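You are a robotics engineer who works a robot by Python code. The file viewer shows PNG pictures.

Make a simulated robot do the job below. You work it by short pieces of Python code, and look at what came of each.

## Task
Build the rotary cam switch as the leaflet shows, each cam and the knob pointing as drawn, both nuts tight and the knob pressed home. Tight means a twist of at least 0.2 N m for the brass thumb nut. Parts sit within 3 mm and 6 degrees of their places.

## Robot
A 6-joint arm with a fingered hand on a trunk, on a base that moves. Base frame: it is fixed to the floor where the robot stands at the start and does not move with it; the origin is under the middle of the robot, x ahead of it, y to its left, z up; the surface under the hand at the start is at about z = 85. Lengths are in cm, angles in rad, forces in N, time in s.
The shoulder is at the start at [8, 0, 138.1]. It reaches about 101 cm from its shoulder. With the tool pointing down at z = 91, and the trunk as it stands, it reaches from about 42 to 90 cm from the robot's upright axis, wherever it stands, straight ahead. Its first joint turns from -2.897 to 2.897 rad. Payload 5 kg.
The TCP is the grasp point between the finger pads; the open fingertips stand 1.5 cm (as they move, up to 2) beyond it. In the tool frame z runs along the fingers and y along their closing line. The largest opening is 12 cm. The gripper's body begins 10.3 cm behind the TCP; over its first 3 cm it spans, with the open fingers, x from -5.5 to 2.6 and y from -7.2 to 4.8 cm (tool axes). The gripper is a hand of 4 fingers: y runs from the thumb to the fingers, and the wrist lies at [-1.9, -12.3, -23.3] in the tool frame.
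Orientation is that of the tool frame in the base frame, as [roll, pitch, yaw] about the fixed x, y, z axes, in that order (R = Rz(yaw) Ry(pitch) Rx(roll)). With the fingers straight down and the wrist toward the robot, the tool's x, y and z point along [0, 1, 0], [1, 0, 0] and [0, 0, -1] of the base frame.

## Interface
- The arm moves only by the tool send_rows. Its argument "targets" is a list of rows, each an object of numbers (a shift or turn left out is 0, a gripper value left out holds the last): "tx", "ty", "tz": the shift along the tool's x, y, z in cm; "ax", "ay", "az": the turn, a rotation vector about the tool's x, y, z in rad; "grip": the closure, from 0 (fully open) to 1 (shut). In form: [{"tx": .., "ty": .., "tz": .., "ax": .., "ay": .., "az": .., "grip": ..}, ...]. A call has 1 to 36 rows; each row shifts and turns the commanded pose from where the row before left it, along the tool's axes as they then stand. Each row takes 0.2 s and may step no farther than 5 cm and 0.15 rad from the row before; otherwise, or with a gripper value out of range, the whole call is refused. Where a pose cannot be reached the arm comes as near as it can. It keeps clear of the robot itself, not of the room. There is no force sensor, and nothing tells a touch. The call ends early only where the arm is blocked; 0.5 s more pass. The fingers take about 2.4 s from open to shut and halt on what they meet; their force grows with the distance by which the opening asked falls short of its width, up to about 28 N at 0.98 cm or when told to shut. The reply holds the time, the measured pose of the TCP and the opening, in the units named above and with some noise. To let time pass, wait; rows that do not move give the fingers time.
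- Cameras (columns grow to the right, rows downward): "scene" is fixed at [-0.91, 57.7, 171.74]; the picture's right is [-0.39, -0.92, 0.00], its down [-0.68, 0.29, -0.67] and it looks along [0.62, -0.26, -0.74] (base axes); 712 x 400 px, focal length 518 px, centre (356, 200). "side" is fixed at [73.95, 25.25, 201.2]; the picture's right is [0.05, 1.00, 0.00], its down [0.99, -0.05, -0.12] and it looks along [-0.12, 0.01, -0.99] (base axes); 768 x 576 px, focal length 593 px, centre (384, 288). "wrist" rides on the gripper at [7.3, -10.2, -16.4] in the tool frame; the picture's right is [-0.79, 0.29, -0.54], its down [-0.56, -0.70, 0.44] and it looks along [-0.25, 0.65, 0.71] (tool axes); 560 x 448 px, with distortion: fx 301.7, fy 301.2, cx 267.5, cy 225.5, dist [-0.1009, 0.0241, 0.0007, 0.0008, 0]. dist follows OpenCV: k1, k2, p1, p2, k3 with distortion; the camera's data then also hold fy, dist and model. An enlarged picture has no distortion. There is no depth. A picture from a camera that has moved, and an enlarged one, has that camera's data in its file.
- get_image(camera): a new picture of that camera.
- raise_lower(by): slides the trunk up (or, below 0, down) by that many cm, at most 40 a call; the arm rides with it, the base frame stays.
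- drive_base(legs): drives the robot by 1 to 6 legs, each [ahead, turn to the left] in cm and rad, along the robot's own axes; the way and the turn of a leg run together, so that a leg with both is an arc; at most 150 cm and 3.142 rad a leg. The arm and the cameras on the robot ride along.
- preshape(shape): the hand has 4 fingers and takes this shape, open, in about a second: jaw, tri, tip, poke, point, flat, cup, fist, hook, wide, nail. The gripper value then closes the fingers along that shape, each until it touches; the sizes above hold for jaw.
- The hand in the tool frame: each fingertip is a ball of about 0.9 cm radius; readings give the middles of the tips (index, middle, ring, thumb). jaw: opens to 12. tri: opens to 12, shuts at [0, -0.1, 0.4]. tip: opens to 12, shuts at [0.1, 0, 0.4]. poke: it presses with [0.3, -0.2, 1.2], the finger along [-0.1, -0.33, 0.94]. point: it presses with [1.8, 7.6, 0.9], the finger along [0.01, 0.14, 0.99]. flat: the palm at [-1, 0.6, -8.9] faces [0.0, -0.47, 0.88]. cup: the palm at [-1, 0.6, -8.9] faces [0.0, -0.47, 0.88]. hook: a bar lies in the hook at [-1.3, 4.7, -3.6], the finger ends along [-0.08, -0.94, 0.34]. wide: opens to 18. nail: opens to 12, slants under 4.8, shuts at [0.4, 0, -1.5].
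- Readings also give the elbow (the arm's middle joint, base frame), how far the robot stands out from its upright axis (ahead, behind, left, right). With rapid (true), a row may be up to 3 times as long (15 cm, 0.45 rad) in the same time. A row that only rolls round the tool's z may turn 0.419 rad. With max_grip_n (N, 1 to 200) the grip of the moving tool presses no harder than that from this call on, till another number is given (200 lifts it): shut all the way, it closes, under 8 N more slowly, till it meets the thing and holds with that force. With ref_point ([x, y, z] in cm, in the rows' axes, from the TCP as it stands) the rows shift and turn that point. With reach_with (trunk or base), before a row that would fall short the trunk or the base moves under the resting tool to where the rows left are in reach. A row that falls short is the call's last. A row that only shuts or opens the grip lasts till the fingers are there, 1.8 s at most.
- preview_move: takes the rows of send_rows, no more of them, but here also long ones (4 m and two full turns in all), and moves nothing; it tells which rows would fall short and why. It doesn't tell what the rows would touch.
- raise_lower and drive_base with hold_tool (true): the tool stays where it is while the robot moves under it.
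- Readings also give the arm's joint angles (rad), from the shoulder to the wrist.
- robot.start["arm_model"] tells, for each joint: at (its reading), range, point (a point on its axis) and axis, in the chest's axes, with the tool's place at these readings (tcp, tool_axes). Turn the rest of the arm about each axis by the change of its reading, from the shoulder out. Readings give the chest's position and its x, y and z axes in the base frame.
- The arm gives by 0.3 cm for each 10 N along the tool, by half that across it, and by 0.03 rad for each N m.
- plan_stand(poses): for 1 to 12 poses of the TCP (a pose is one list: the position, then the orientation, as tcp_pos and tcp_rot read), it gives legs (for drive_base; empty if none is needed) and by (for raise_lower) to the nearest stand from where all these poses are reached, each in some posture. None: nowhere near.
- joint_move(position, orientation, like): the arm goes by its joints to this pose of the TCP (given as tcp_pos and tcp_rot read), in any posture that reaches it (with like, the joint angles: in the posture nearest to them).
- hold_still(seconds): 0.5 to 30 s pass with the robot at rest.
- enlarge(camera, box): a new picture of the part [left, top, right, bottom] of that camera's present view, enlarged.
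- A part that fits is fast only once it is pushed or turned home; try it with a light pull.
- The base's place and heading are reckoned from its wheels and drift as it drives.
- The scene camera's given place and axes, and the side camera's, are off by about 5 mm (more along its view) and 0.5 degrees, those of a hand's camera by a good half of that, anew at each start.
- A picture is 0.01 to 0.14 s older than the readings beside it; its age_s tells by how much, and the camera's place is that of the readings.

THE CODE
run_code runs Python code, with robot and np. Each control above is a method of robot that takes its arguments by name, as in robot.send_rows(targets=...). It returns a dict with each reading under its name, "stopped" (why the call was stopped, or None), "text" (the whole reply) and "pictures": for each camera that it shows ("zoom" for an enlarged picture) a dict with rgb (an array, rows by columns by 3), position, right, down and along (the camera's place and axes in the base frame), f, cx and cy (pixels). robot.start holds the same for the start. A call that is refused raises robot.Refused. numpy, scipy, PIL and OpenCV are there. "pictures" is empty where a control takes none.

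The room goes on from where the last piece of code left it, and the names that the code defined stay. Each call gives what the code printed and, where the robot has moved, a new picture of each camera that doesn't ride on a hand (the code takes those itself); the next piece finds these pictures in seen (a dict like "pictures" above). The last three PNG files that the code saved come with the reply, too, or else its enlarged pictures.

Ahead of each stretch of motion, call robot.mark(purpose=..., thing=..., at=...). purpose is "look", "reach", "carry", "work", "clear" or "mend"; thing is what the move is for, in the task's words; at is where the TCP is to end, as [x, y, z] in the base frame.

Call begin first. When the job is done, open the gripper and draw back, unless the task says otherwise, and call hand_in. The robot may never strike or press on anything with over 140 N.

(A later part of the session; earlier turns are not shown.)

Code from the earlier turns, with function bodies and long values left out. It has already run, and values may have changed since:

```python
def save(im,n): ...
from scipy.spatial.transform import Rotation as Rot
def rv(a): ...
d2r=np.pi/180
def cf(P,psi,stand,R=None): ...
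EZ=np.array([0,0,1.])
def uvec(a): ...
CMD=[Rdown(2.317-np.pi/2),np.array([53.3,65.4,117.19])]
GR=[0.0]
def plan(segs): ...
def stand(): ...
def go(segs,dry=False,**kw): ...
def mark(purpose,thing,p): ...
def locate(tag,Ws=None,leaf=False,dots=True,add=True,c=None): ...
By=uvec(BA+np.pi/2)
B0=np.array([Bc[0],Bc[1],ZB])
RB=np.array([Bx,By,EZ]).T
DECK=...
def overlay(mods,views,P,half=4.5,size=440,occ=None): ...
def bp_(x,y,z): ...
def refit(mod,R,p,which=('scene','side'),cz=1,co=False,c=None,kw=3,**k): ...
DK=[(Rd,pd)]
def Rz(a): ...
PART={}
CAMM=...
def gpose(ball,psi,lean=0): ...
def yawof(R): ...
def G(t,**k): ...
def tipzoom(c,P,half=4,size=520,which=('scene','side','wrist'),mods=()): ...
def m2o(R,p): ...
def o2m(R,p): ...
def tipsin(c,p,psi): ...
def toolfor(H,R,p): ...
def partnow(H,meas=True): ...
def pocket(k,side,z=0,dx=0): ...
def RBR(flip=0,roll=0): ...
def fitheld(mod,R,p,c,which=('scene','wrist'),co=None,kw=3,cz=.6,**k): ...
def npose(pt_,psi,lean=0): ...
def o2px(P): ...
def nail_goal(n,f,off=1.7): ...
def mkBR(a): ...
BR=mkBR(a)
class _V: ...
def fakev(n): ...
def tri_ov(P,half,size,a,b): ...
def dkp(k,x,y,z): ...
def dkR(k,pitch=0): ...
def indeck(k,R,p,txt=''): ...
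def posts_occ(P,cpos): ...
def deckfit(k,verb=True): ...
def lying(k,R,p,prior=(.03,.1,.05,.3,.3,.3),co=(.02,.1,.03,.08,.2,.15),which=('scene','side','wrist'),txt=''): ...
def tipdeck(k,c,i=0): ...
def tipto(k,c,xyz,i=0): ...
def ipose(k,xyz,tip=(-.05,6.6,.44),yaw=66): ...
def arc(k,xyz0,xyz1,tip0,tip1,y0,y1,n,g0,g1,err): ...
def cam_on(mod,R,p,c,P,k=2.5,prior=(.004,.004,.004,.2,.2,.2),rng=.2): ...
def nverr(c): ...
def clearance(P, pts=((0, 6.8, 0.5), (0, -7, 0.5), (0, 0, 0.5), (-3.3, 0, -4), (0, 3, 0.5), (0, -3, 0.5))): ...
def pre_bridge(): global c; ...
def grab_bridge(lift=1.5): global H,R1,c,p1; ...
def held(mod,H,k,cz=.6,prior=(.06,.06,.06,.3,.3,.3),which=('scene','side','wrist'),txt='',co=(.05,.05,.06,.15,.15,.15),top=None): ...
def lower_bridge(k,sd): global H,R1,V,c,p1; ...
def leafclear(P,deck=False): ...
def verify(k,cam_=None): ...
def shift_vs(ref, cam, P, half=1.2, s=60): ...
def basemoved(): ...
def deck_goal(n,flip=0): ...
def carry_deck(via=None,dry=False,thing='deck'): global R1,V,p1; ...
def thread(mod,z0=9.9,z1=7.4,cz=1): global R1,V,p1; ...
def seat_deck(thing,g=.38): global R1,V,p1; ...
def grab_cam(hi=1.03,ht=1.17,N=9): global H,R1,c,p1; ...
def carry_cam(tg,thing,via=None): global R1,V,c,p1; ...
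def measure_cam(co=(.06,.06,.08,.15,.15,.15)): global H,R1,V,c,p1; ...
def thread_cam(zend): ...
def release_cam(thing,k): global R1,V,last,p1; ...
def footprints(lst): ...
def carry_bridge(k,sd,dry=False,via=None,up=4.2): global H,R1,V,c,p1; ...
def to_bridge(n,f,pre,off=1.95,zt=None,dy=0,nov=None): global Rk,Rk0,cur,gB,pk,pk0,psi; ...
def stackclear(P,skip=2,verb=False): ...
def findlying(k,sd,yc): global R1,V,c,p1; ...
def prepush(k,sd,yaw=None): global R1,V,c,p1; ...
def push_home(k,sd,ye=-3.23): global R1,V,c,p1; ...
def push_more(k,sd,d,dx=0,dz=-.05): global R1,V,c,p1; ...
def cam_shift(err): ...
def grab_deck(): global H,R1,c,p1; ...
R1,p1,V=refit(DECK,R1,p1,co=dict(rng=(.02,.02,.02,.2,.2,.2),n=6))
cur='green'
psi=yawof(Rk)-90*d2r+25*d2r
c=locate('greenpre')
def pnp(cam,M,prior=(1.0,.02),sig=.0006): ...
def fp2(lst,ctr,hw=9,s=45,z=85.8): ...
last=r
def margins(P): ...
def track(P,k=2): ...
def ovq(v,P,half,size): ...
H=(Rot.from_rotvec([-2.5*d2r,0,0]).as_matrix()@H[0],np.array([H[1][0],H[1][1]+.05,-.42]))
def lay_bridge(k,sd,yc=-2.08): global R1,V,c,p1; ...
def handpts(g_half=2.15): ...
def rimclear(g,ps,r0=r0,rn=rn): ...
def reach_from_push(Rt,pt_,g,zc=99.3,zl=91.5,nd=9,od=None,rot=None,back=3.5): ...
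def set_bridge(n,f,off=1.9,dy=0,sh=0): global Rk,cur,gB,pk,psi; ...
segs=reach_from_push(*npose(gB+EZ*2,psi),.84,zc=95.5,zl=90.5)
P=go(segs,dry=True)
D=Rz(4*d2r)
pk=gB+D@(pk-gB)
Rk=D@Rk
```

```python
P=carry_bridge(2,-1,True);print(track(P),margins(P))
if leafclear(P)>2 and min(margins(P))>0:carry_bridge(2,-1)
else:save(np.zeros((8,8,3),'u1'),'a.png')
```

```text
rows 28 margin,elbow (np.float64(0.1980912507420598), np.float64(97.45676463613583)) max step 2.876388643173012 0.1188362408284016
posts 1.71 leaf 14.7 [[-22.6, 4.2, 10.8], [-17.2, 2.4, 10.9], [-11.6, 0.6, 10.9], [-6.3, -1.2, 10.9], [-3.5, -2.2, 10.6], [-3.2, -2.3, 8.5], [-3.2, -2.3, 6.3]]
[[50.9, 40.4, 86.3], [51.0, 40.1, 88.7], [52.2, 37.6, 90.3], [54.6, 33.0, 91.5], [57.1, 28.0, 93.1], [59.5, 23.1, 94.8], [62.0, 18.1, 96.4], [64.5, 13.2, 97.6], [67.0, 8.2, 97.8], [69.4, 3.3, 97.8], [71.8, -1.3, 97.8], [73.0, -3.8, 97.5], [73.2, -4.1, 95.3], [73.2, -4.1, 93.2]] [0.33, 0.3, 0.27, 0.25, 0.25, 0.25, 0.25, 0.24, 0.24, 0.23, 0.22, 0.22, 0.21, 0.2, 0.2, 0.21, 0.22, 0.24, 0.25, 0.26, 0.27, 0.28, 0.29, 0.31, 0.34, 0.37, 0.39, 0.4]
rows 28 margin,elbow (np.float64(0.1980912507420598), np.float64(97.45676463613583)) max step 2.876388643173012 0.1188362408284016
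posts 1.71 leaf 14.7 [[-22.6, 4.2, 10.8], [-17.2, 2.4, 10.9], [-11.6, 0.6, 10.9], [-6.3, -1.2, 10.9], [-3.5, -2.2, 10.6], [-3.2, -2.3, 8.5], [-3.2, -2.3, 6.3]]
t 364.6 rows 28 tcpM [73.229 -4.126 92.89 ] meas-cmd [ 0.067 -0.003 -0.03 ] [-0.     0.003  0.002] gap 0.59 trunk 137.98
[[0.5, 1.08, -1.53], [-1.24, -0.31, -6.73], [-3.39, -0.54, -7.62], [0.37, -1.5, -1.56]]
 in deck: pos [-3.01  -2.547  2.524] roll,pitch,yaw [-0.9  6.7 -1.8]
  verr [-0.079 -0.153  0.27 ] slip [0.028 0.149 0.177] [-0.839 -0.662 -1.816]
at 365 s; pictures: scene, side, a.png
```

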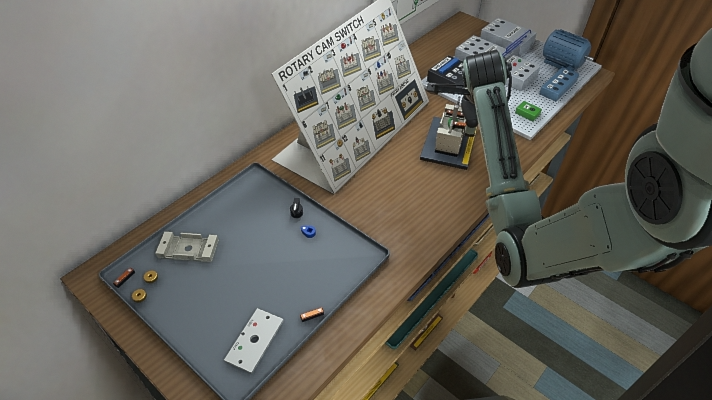

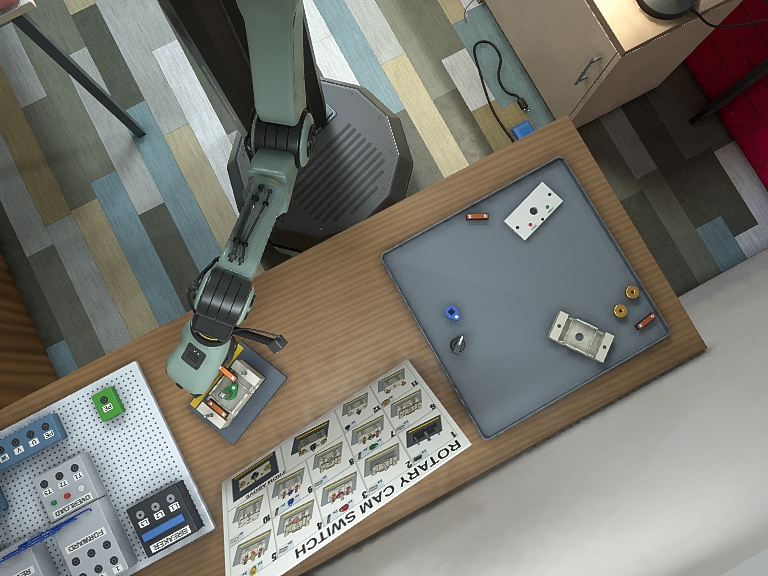

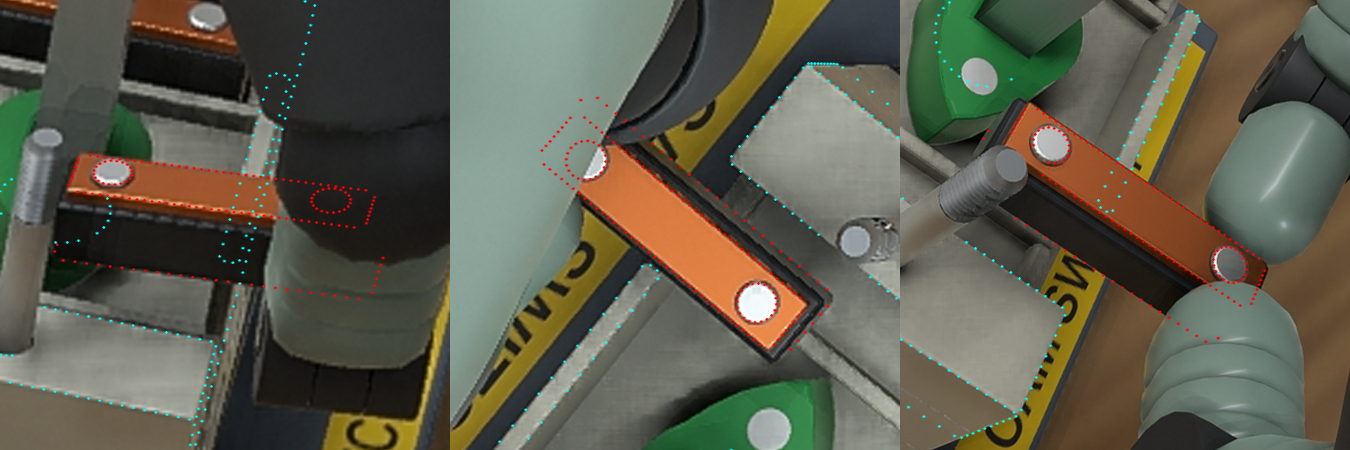

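```python
lower_bridge(2,-1);q,a=indeck(2,R1,p1)
if abs(q[0]+3.27)<.14 and abs(q[2]-1.17)<.15 and abs(a[2])<2.5 and abs(a[0])<4:lay_bridge(2,-1,-2.06)
```

```text
t 365.8 rows 5 tcpM [73.305 -3.822 91.619] meas-cmd [ 0.1   -0.055  0.025] [ 0.004 -0.004 -0.004] gap 0.58 trunk 137.98
 in deck: pos [-3.263 -2.17   1.116] roll,pitch,yaw [-1.3  6.8 -0.6]
  verr [-0.055 -0.042  0.22 ] slip [-0.008  0.055  0.029] [-1.365 -0.012 -0.151]
 in deck: pos [-3.263 -2.17   1.116] roll,pitch,yaw [-1.3  6.8 -0.6]
deck in base frame: pos [0.008 0.074 3.607] rpy deg [-0.07 -0.04  0.08]
 in deck: pos [-3.263 -2.168  1.113] roll,pitch,yaw [-1.3  6.8 -0.5]
t 366.5 rows 2 tcpM [73.294 -3.761 91.298] meas-cmd [ 0.019 -0.076  0.021] [ 0.002 -0.001 -0.005] gap 0.58 trunk 137.98
t 367.8 rows 1 tcpM [73.294 -3.761 91.288] meas-cmd [ 0.019 -0.076  0.011] [ 0.002 -0.001 -0.005] gap 2.13 trunk 137.98
deck in base frame: pos [0.008 0.073 3.608] rpy deg [-0.08 -0.04  0.09]
scan y -1.66
 in deck: pos [-3.221 -1.738  0.717] roll,pitch,yaw [-0.3  8.6  0.3]
at 369 s; pictures: scene, side, a.png
```

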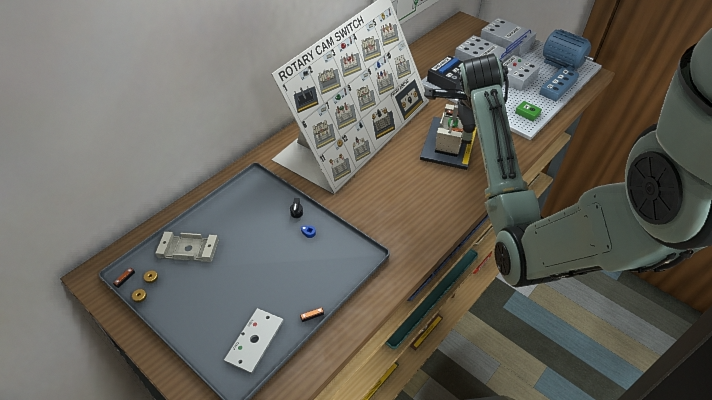

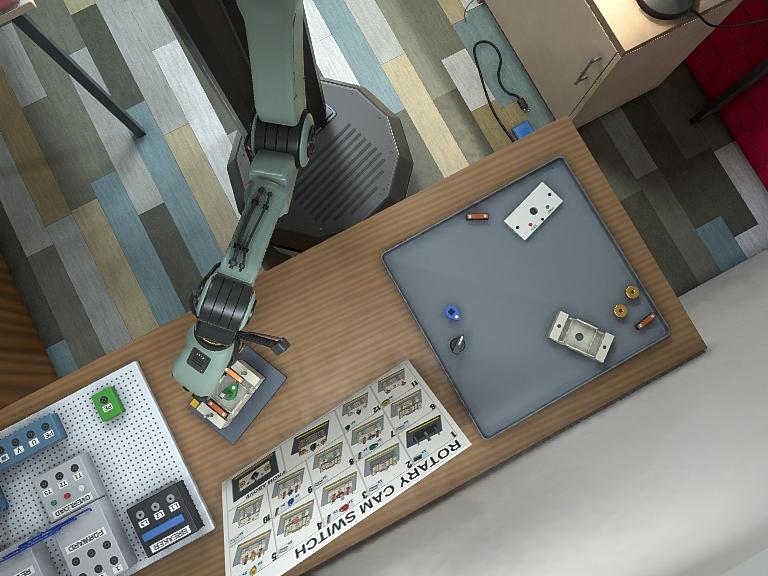

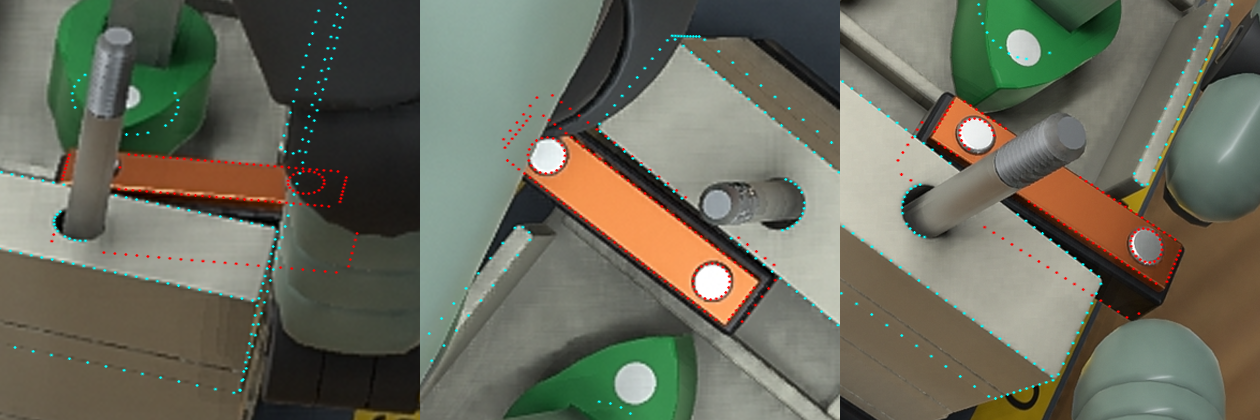

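```python
def push_home(k,sd,ye=None):
    global R1,p1,V,c
    x=2.98 if sd>0 else -3.03;ye=ye or(-3.25 if sd>0 else -3.05);ze=1.62 if sd>0 else 1.75
    mark('work','contact bridge',tipto(k,c,(x,ye,ze))['p'])
    go([dict(**tipto(k,c,(x+sd*.12,-5.3,1.85)),n=2),dict(**tipto(k,c,(x+sd*.05,-3.9,1.78)),n=4,ramp=1,ov=1),dict(**tipto(k,c,(x,ye,ze)),n=3,ramp=1,ov=1)])
    deckfit(k)
    R1,p1,V,c=lying(k,dkR(k,1),dkp(k,sd*3.27,-.02,.45),co=(.03,.06,.03,.1,.2,.15));print(tipdeck(k,c),nverr(c),last['fingertips'][0])
    save(overlay([(BR,R1,p1),(DECK,*DK[k])],V,p1+EZ*.6-By*.5,3.6,420,occ=posts_occ),'a.png')
prepush(2,-1);q,a=indeck(2,R1,p1);tq=tipdeck(2,c)
if abs(q[0]+3.27)<.15 and -2.4<q[1]<-.3 and abs(a[2])<2.5 and tq[1]<-5.3:push_home(2,-1)
```

```text
[-4.8, -6.0, -6.8, -7.5, -7.8, -8.0, -8.2, -8.4, -8.6, -8.8, -9.1, -9.4, -9.7, -10.0, -10.2, -10.3]
[-4.8, -6.0, -6.8, -7.4, -7.6, -7.4, -7.1, -6.6, -6.1, -5.5, -5.2, -5.2, -5.3, -5.4, -5.6, -5.6]
t 372.5 rows 16 tcpM [67.353 -9.461 92.626] meas-cmd [ 0.015 -0.144  0.009] [ 0.    -0.001 -0.006] gap 11.76 trunk 137.98
[[-0.11, 6.69, 0.39], [-1.19, -0.4, -5.65], [-3.31, -0.85, -6.49], [-0.05, -6.91, 0.12]]
 in deck: pos [-3.216 -1.706  0.722] roll,pitch,yaw [-0.8  8.2  0.4]
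[-2.769 -5.758  1.662] [ 0.1   -0.063  0.102]
 in deck: pos [-3.216 -1.706  0.722] roll,pitch,yaw [-0.8  8.2  0.4]
t 374.4 rows 7 tcpM [68.956 -7.304 92.681] meas-cmd [ 0.041 -0.204 -0.023] [ 0.003 -0.    -0.009] gap 11.26 trunk 137.98
deck in base frame: pos [-0.002  0.073  3.605] rpy deg [-0.01 -0.    0.05]
 in deck: pos [-3.234  0.065  0.419] roll,pitch,yaw [-0.1  0.  -0.5]
[-3.014 -3.221  1.838] [-0.028 -0.171  0.182] [-0.11, 6.69, 0.39]
at 375 s; pictures: scene, side, a.png
```

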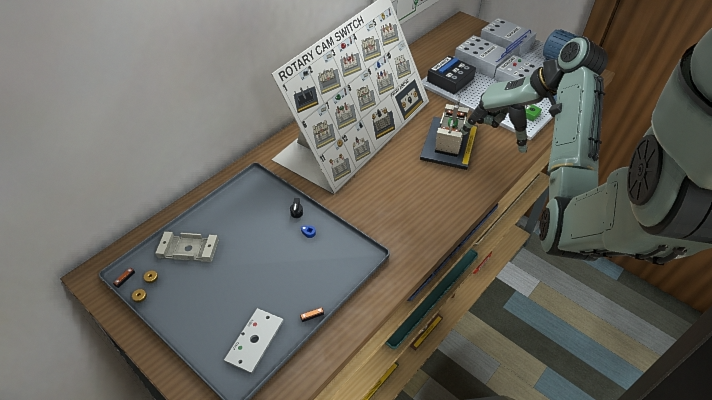

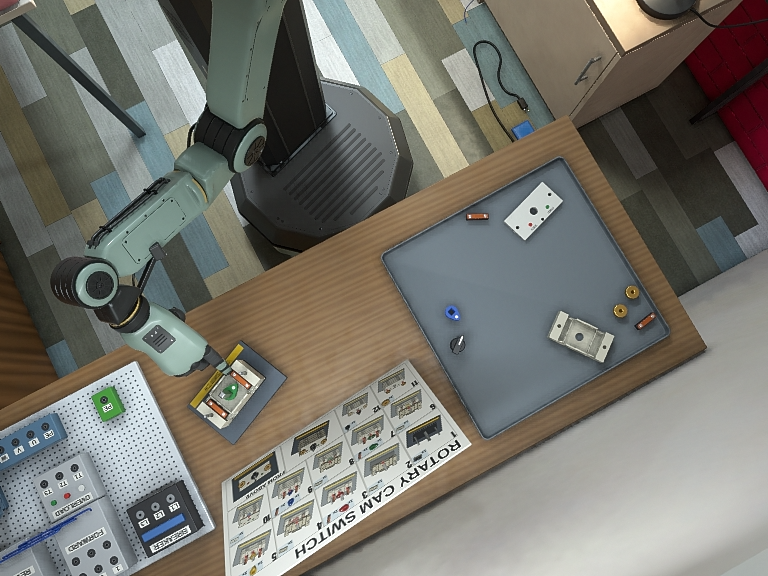

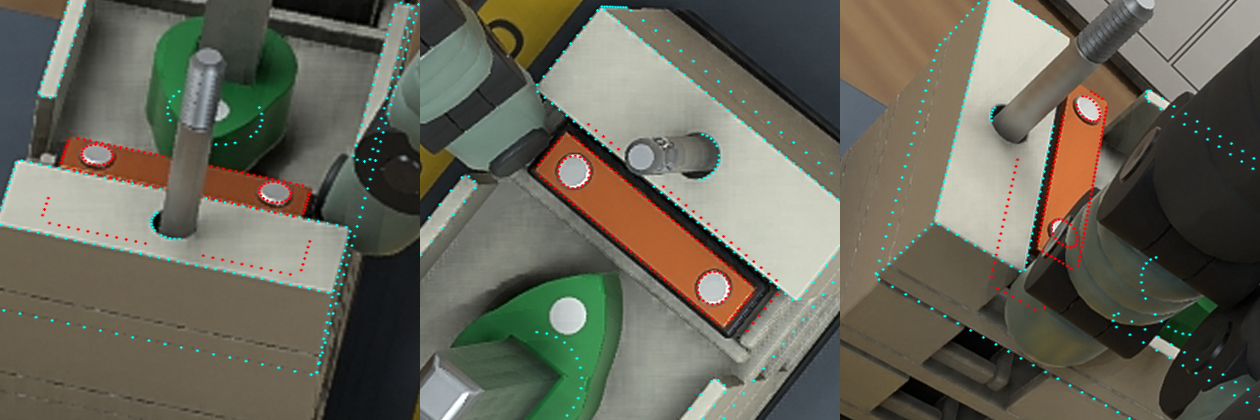

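```python
Rc,pc=o2m(*CMD);mark('clear','contact bridge',pc-By*4+EZ*3)
go([dict(R=Rc,p=pc-By*3,n=4,ramp=1.5),dict(R=Rc,p=pc-By*4+EZ*3,n=4,ov=2,ramp=2)])
r=robot.preshape(shape='tri');last=r;GR[0]=0
verify(2)
cur='D3';Rg,pg,Rk,pk=deck_goal('D3',1);Rc,pc=o2m(*CMD);st=stand()
print([[round(float(cf(m2o(Rg,pg+EZ*dz)[1],0,(*st[:3],z),m2o(Rg,pg)[0])['ok']),3) for dz in(0,3,8)] for z in(134,136,138)])
segs=[dict(R=Rc,p=[pc[0],pc[1],98.5],n=5,ramp=2),dict(R=Rg,p=[pg[0],pg[1],98.5],g=.33,ramp=4,ov=5,v=4.2),dict(p=[pg[0],pg[1],pg[2]+5.5],R=Rg,ov=11,n=9),dict(R=Rg,p=pg+EZ*2.8,ov=2,n=4)]
P=go(segs,dry=True);print(stackclear(P,0,True),leafclear(P),track(P),margins(P))
```

```text
t 376.0 rows 6 tcpM [ 66.291 -10.225  95.73 ] meas-cmd [ 0.002 -0.105  0.025] [ 0.002 -0.002 -0.009] gap 11.49 trunk 137.98
deck in base frame: pos [-0.048  0.056  3.605] rpy deg [-0.03 -0.   -0.17]
 in deck: pos [-3.219  0.057  0.409] roll,pitch,yaw [-0.6  0.2 -0.4]
 in deck: pos [3.341 0.051 0.401] roll,pitch,yaw [-1.8  0.2 -0.7]
[[0.343, 0.443, 0.341], [0.25, 0.38, 0.38], [0.108, 0.299, 0.423]]
rows 24 margin,elbow (np.float64(0.0787390135128252), np.float64(99.73235920595576)) max step 4.236936135078197 0.06715188729588244
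[np.float64(3.5), np.float64(3.2), np.float64(2.1), np.float64(1.8), np.float64(4.4), np.float64(7.5), np.float64(10.1), np.float64(12.9), np.float64(16.2), np.float64(19.6), np.float64(23.0), np.float64(26.5), np.float64(30.1), np.float64(33.7), np.float64(37.4), np.float64(41.3), np.float64(45.2), np.float64(49.2), np.float64(52.8), np.float64(55.2), np.float64(56.7), np.float64(57.1), np.float64(57.1), np.float64(57.1)]
1.8 3.3 [[66.3, -9.6, 95.9], [66.6, -5.5, 97.6], [67.1, 2.3, 98.5], [67.7, 10.5, 98.5], [68.2, 18.8, 98.5], [68.8, 27.0, 98.5], [69.3, 35.3, 97.7], [69.9, 43.6, 95.9], [70.4, 51.8, 94.0], [70.9, 59.6, 92.5], [71.2, 63.7, 92.0], [71.2, 64.2, 90.0]] [0.08, 0.08, 0.08, 0.09, 0.12, 0.16, 0.19, 0.22, 0.24, 0.25, 0.26, 0.27, 0.28, 0.3, 0.31, 0.33, 0.35, 0.37, 0.4, 0.44, 0.44, 0.35, 0.31, 0.29]
at 377 s; pictures: scene, side, a.png
```

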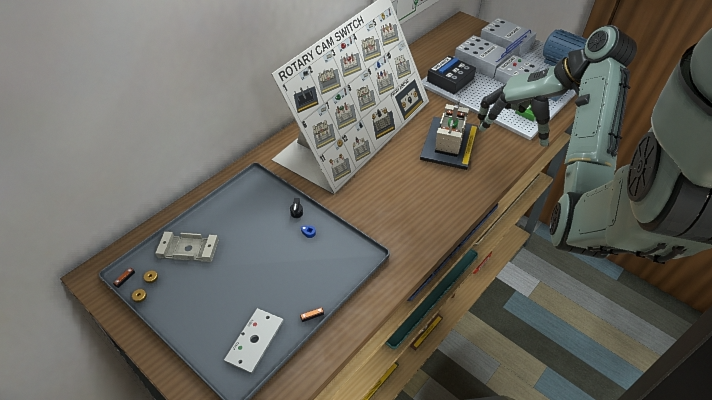

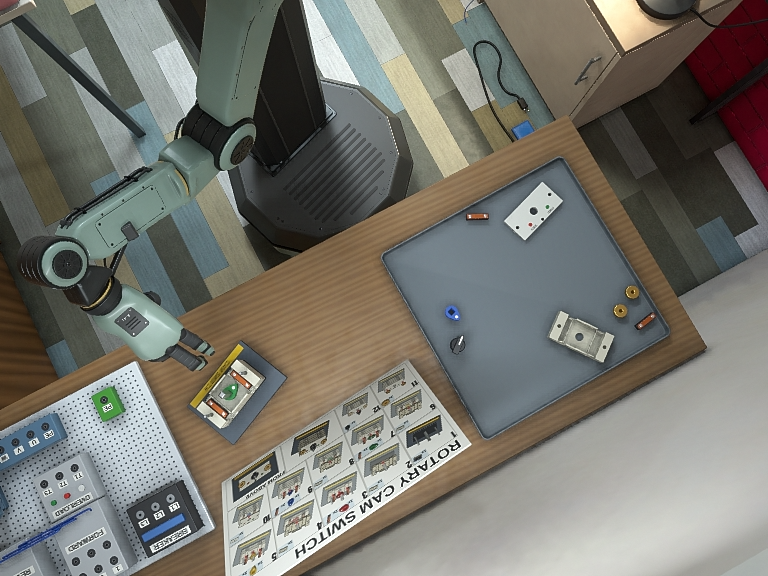

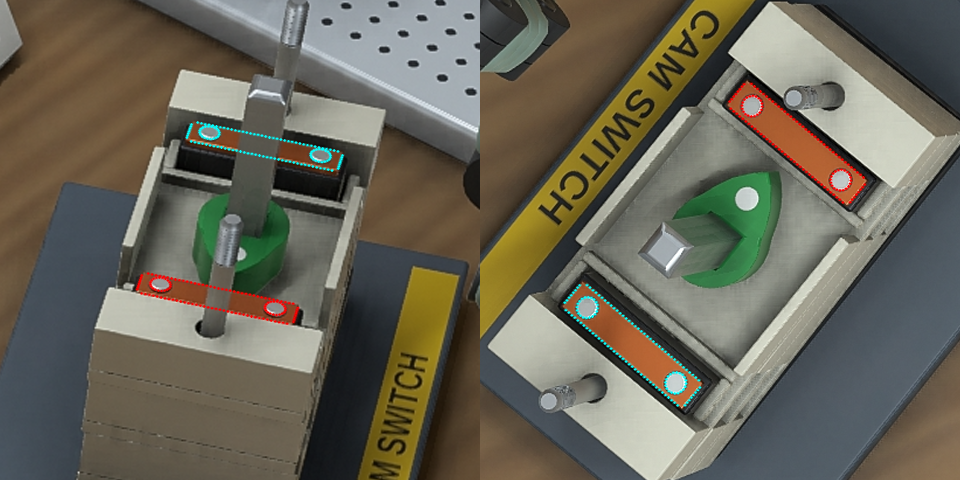

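```python
segs=[dict(R=Rc,p=[pc[0],pc[1],99.1],n=4,ramp=1.5),dict(R=Rg,p=[pg[0],pg[1],99.1],g=.33,ramp=4,ov=4,v=4.2),dict(p=[pg[0],pg[1],pg[2]+5.5],R=Rg,ov=11,n=9),dict(R=Rg,p=pg+EZ*2.8,ov=2,n=4)]
P=plan(segs);print(stackclear(P,0),leafclear(P),min(margins(P)))
mark('reach','deck',pg);go(segs,max_grip_n=20)
c=locate('D3pre');print(nverr(c))
save(tipzoom(c,pk+EZ*2,half=8,size=520,mods=[(DECK,Rk,pk)],which=('scene','wrist')),'b.png')
```

```text
2.4 3.4 0.06
t 382.5 rows 24 tcpM [71.576 64.045 89.882] meas-cmd [ 0.324 -0.158  0.242] [ 0.003  0.002 -0.006] gap 8.15 trunk 137.98
D3pre 3 err px 0.04 tool(vision)-cmd [ 0.218 -0.17   0.14 ] [-0.     0.001 -0.007]
[ 0.218 -0.17   0.14 ]
at 382 s; pictures: scene, side, b.png
```

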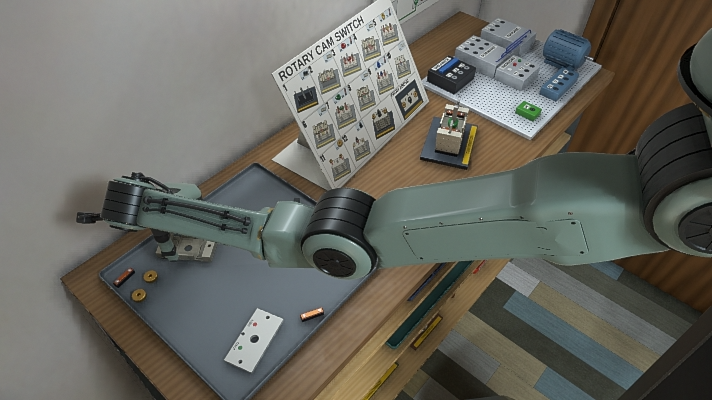

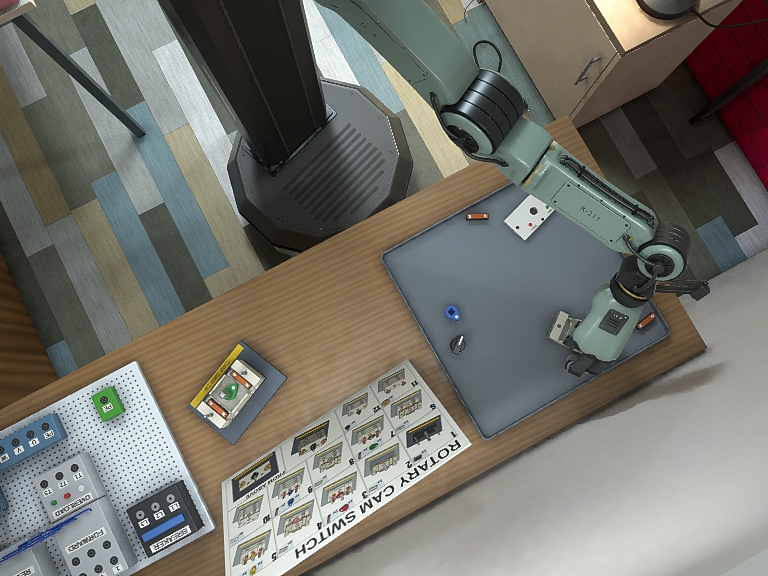

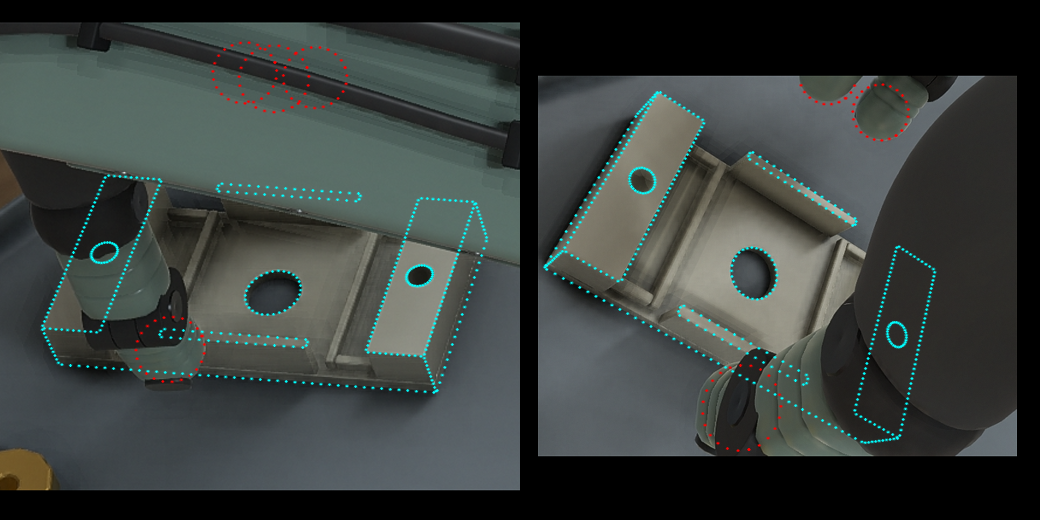

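```python
grab_deck()
th=toolfor(H,RB,bp_(0,0,10.45));th=(th[0],th[1]-np.array([-.1,-.05,0]));Rc,pc=o2m(*CMD)
Rv=rv(Rot.from_matrix(th[0]@Rc.T).as_rotvec()*.5)@Rc;zc=th[1][2]+.3
segs=[dict(R=Rc,p=[pc[0],pc[1],zc],n=13,ramp=2),dict(R=Rv,p=[66,31,zc],ov=12,ramp=4,v=3.8),dict(R=th[0],p=[*th[1][:2],zc],ov=4,ramp=4,v=3.8),G(th,n=4,ov=3)]
P=go(segs,dry=True);print('leaf',leafclear(P,True),track(P),margins(P))
```

```text
t 383.8 rows 5 tcpM [71.274 64.238 86.907] meas-cmd [ 0.241 -0.135  0.127] [ 0.003  0.002 -0.006] gap 8.15 trunk 137.98
t 385.9 rows 1 tcpM [71.274 64.228 86.877] meas-cmd [ 0.241 -0.145  0.097] [ 0.003  0.002 -0.006] gap 5.08 trunk 137.98
[[1.07, 3.23, 0.57], [-1.13, 3.27, 0.42], [-3.29, -0.8, -7.25], [0.02, -3.71, 0.25]]
t 386.9 rows 3 tcpM [71.262 64.293 88.981] meas-cmd [ 0.23  -0.079  0.201] [ 0.004  0.003 -0.006] gap 5.02 trunk 137.98
fit n [239] med 0.43 sd [0.002 0.003 0.001 0.011 0.01  0.021]
[-0.186  0.069  1.894] [ 0.517 -0.252  1.139] H [-0.527 -0.192  1.937]
rows 25 margin,elbow (np.float64(0.1737184245276564), np.float64(100.1915753491554)) max step 3.872644687706794 0.07331912564246833
leaf 7.4 [[71.0, 64.4, 89.0], [70.8, 62.5, 90.8], [69.9, 57.0, 92.8], [68.8, 49.5, 94.8], [67.7, 42.1, 96.8], [66.8, 34.8, 98.8], [67.4, 27.7, 99.8], [69.7, 21.1, 99.8], [72.1, 14.5, 99.8], [74.6, 7.9, 99.8], [76.9, 1.7, 99.8], [78.1, -1.6, 99.6], [78.2, -2.0, 99.5]] [0.26, 0.36, 0.47, 0.42, 0.37, 0.35, 0.32, 0.3, 0.29, 0.26, 0.24, 0.22, 0.21, 0.21, 0.21, 0.21, 0.2, 0.19, 0.18, 0.18, 0.17, 0.17, 0.18, 0.18, 0.18]
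at 387 s; pictures: scene, side, a.png
```

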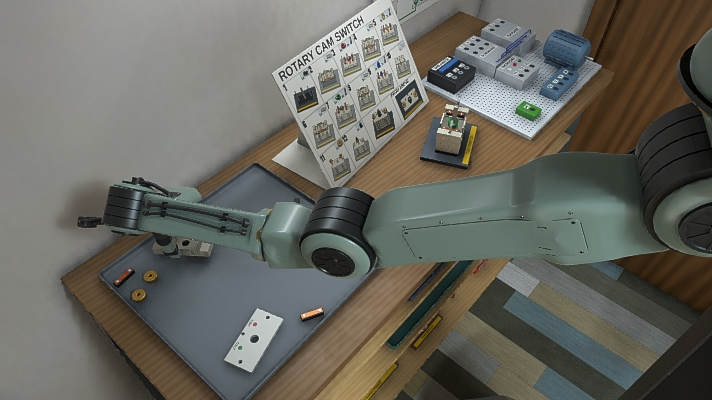

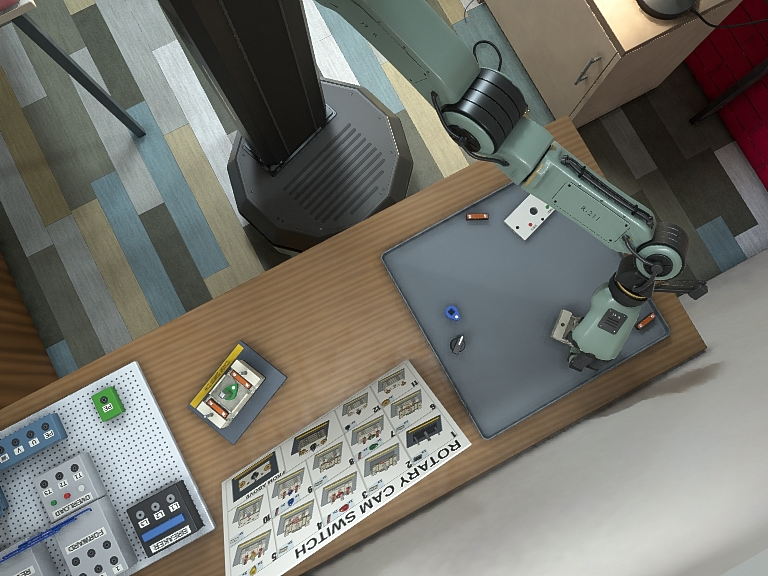

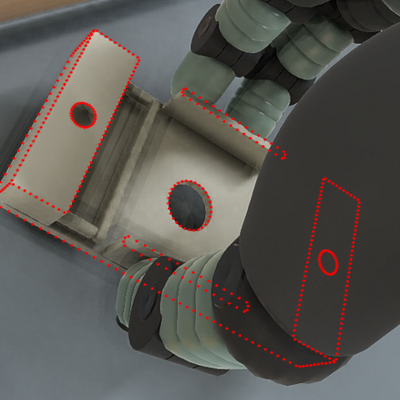

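```python
mark('carry','deck',th[1]-EZ*(10.45-5.4));go(segs);R1,p1=partnow(H,False)
R1,p1,V=refit(DECK,R1,p1,co=dict(rng=(.02,.02,.02,.2,.2,.2),n=6))
q=RB.T@(p1-B0);save(overlay([(DECK,R1,p1)],V,p1+EZ,6.5,400),'b.png')
if np.hypot(*q[:2])<.4 and abs(q[2]-10.55)<.35:thread(DECK)
```

```text
t 392.1 rows 25 tcpM [78.378 -2.192 99.389] meas-cmd [ 0.139 -0.152 -0.067] [ 0.002 -0.001 -0.005] gap 4.9 trunk 137.98
Traceback (most recent call last):
  File "code150", line 3, in <module>
    R1,p1,V=refit(DECK,R1,p1,co=dict(rng=(.02,.02,.02,.2,.2,.2),n=6))
            ~~~~~^^^^^^^^^^^^^^^^^^^^^^^^^^^^^^^^^^^^^^^^^^^^^^^^^^^^
  File "code24", line 6, in refit
    V=views3(p+EZ*cz,c,kw,which)
  File "code23", line 99, in views3
    return [View(*look(n,P,kw if n=='wrist' else 6,c),n) for n in which]
                  ~~~~^^^^^^^^^^^^^^^^^^^^^^^^^^^^^^^
  File "code17", line 17, in look
    return cam,zc(name,uv[0],uv[1],k)
               ~~^^^^^^^^^^^^^^^^^^^^
TypeError: 'numpy.float64' object is not callable
at 392 s; pictures: scene, side
```

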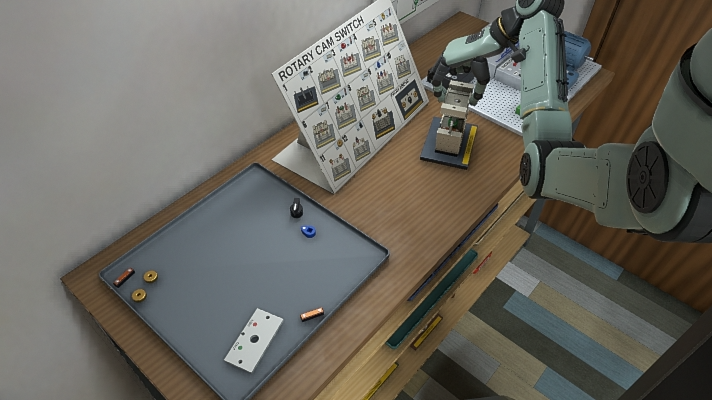

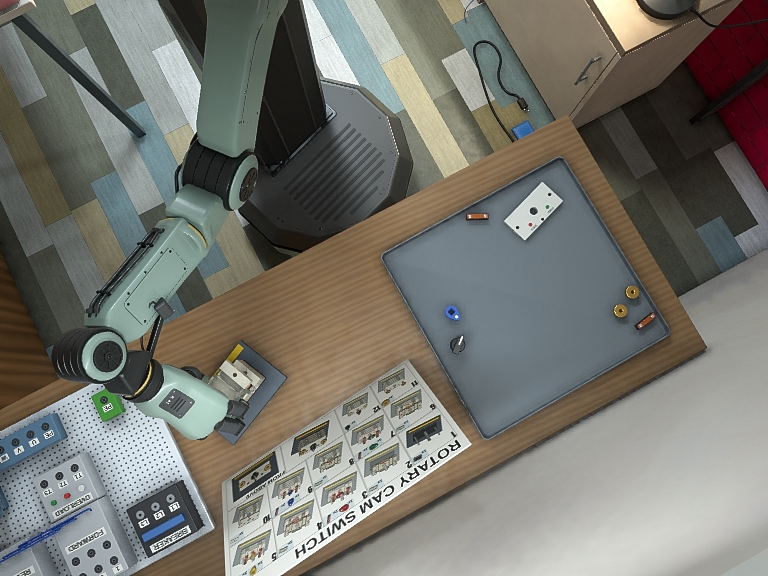

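```python
import linecache,ast
SRC={}
for fn in sorted([k for k in linecache.cache if k.startswith('code')],key=lambda s:int(s[4:])):
    txt=''.join(linecache.getlines(fn))
    try:tree=ast.parse(txt)
    except Exception:continue
    for nd in tree.body:
        if isinstance(nd,(ast.FunctionDef,ast.ClassDef)):SRC[nd.name]=ast.get_source_segment(txt,nd)
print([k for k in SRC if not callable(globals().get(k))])
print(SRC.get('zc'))
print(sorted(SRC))
save(np.zeros((8,8,3),'u1'),'a.png')
```

```text
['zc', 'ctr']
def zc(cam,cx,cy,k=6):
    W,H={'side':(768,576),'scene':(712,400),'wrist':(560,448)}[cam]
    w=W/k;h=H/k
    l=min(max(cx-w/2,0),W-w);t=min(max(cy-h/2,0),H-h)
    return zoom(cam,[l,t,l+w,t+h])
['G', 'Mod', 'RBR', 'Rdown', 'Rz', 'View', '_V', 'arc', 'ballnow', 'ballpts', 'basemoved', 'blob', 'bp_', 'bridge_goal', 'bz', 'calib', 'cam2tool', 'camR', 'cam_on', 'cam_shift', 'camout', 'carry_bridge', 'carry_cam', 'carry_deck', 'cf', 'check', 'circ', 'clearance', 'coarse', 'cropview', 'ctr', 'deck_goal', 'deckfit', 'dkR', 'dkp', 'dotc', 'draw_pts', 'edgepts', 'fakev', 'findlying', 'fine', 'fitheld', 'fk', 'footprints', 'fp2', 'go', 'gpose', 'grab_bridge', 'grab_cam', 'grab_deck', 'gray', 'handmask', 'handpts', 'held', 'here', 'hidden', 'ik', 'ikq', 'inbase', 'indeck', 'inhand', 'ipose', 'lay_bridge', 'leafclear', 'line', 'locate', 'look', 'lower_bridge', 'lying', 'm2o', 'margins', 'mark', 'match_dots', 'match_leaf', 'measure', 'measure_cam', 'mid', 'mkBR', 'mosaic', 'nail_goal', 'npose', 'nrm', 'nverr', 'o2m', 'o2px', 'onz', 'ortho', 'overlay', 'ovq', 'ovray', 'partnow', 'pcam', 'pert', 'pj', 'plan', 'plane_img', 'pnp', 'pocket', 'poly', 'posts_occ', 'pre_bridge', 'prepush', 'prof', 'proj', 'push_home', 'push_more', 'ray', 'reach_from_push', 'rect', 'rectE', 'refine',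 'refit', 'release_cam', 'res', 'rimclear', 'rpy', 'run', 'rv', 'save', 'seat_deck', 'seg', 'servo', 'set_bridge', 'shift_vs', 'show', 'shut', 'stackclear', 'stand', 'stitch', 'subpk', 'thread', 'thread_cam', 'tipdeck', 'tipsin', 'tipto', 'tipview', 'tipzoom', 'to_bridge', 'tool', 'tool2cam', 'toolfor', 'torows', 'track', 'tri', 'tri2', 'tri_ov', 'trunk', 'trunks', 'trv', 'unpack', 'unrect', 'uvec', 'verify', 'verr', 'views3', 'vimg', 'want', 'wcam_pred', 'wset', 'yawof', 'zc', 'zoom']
at 392 s; pictures: a.png
```

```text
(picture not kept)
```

```python
exec(SRC['zc']);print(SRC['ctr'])
R1,p1=partnow(H,False)
R1,p1,V=refit(DECK,R1,p1,co=dict(rng=(.02,.02,.02,.2,.2,.2),n=6))
q=RB.T@(p1-B0);save(overlay([(DECK,R1,p1)],V,p1+EZ,6.5,400),'b.png')
if np.hypot(*q[:2])<.4 and abs(q[2]-10.55)<.35:thread(DECK)
```

```text
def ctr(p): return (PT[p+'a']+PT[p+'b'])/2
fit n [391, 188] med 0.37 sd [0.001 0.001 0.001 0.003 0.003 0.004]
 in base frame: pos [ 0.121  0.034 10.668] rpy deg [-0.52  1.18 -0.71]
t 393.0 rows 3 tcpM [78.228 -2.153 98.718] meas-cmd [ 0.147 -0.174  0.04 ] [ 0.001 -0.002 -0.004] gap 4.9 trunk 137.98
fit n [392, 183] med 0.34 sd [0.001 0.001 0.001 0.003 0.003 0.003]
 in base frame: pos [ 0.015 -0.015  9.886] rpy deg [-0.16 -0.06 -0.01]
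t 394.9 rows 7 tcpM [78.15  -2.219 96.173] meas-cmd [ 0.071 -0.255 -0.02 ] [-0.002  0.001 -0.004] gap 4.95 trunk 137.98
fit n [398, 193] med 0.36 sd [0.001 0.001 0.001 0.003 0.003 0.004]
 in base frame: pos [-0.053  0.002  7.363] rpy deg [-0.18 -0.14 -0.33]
at 395 s; pictures: scene, side, b.png, a.png
```

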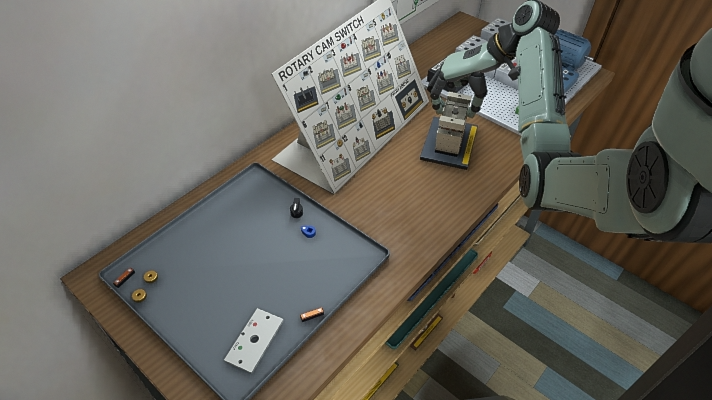

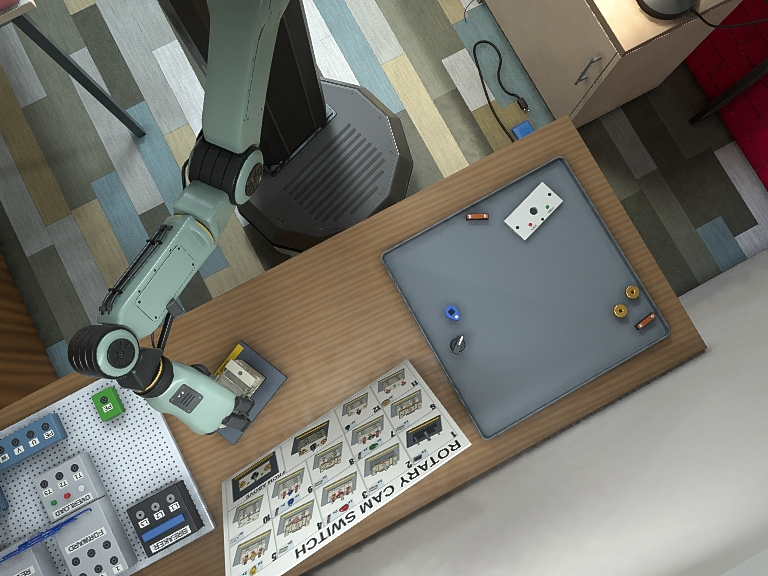

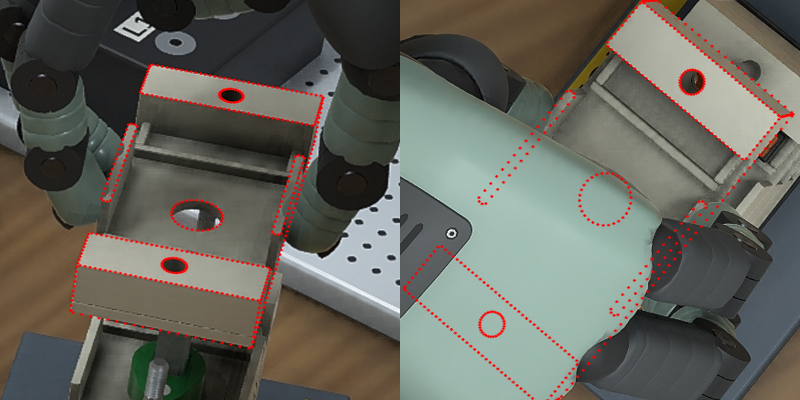

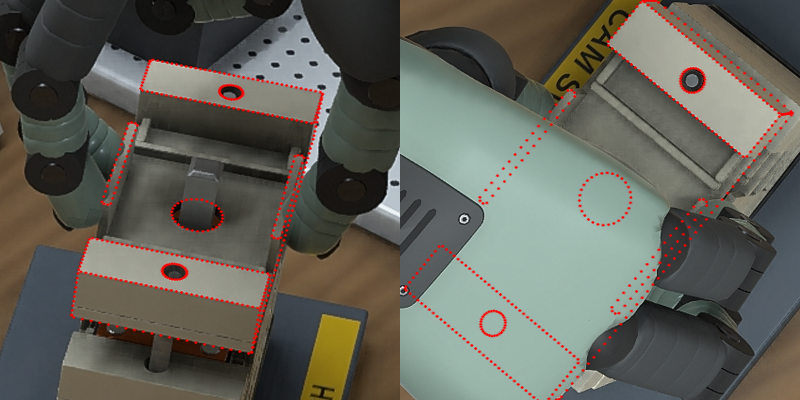

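```python
seat_deck('deck')
r=robot.preshape(shape='tip');last=r;GR[0]=0
cur='blue';Rk,pk=PART['blue'];psi=yawof(Rk)-90*d2r+25*d2r;ln=10*d2r;ball=pk+EZ*1.1;tg=RB@Rz(np.pi/2)
print(yawof(tg)/d2r,psi/d2r)
Rc,pc=o2m(*CMD);t=gpose(ball+EZ*2,psi,ln)
segs=[dict(R=t[0],p=[t[1][0],t[1][1],pc[2]],g=.67,ramp=4,v=4.0),dict(R=t[0],p=t[1]+EZ*3.5,ov=8,n=8),G(t,ov=3,n=5)]
P=go(segs,dry=True);print(leafclear(P),stackclear(P,0),track(P,1),margins(P))
```

```text
t 396.0 rows 5 tcpM [78.16  -2.164 94.179] meas-cmd [ 0.048 -0.156  0.007] [ 0.002 -0.001 -0.003] gap 4.95 trunk 137.98
fit n [391, 175] med 0.34 sd [0.001 0.001 0.001 0.003 0.003 0.004]
 in base frame: pos [0.048 0.032 5.408] rpy deg [ 0.15 -0.06  0.12]
t 397.5 rows 1 tcpM [78.15  -2.154 94.149] meas-cmd [ 0.038 -0.146 -0.023] [ 0.002 -0.001 -0.003] gap 7.35 trunk 137.98
t 399.0 rows 5 tcpM [78.147 -2.106 99.359] meas-cmd [ 0.035 -0.097  0.059] [ 0.001 -0.001 -0.003] gap 7.38 trunk 137.98
deck in base frame: pos [ 0.025 -0.003  5.41 ] rpy deg [-0.03  0.   -0.13]
49.011794079740326 -22.921712050157065
rows 17 margin,elbow (np.float64(0.18913562795956418), np.float64(98.62503481624681)) max step 4.117568970823118 0.11438774907679645
5.6 3.4 [[78.0, -1.5, 99.3], [77.5, -0.1, 99.3], [76.8, 2.2, 99.3], [75.7, 5.5, 99.3], [74.6, 9.2, 99.3], [73.4, 12.9, 99.3], [72.2, 16.7, 99.3], [71.0, 20.4, 99.0], [69.8, 24.1, 98.3], [68.6, 27.9, 97.0], [67.4, 31.6, 95.7], [66.4, 34.9, 94.4], [65.7, 37.2, 92.9], [65.2, 38.6, 91.3], [65.1, 39.1, 89.8], [65.1, 39.1, 89.0], [65.1, 39.1, 88.7]] [0.19, 0.19, 0.21, 0.22, 0.25, 0.27, 0.28, 0.3, 0.32, 0.35, 0.36, 0.35, 0.36, 0.38, 0.41, 0.43, 0.44]
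at 400 s; pictures: scene, side, a.png
```

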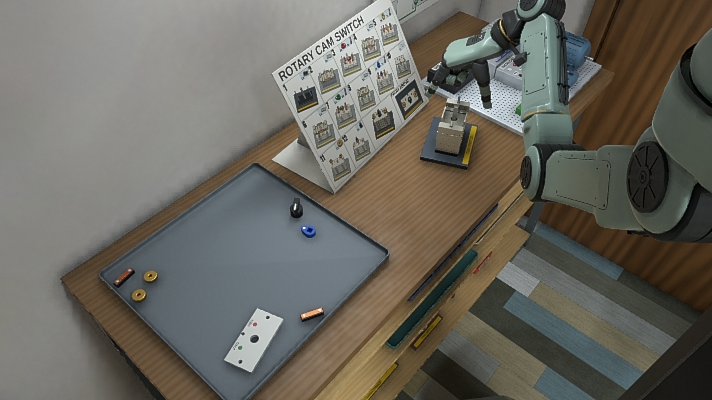

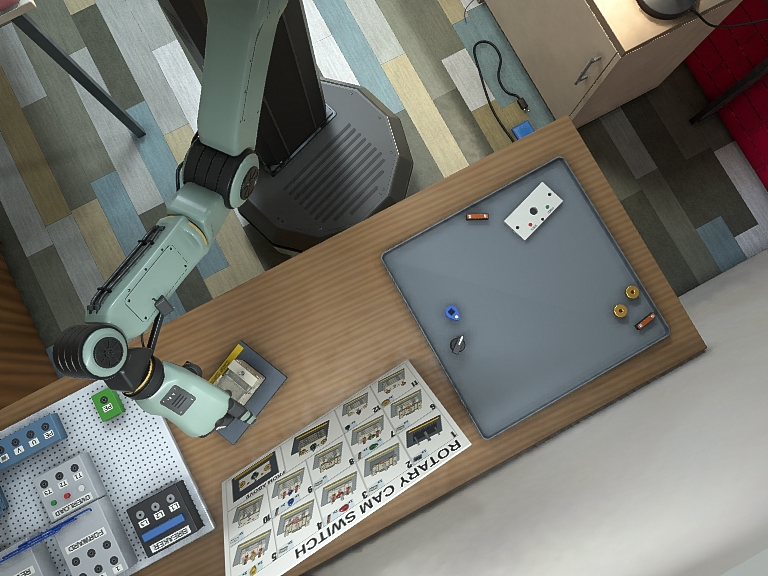

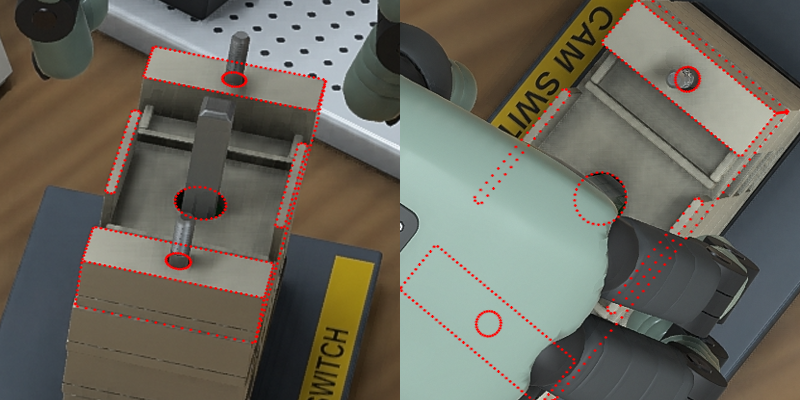

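```python
mark('reach','blue cam',gpose(ball,psi,ln)[1]);go(segs,max_grip_n=20)
c=locate('bluepre',leaf=True);tipsin(c,pk,psi);print(last['fingertips'])
save(tipzoom(c,pk+EZ*2,half=5,size=480,mods=[(CAMM,Rk,pk)]),'a.png')
```

```text
t 403.6 rows 17 tcpM [65.184 39.005 88.713] meas-cmd [ 0.121 -0.052  0.035] [ 0.002 -0.003  0.001] gap 3.84 trunk 137.98
bluepre 4 err px 0.01 tool(vision)-cmd [ 0.183 -0.117  0.28 ] [ 0.003  0.001 -0.001]
tips rel [-0.099  3.093  3.323 -0.103 -2.746  3.557]
[[-0.02, 2.81, 0.53], [-1.12, -0.43, -5.51], [-3.24, -0.77, -6.52], [0.01, -3.03, 0.31]]
at 404 s; pictures: scene, side, a.png
```

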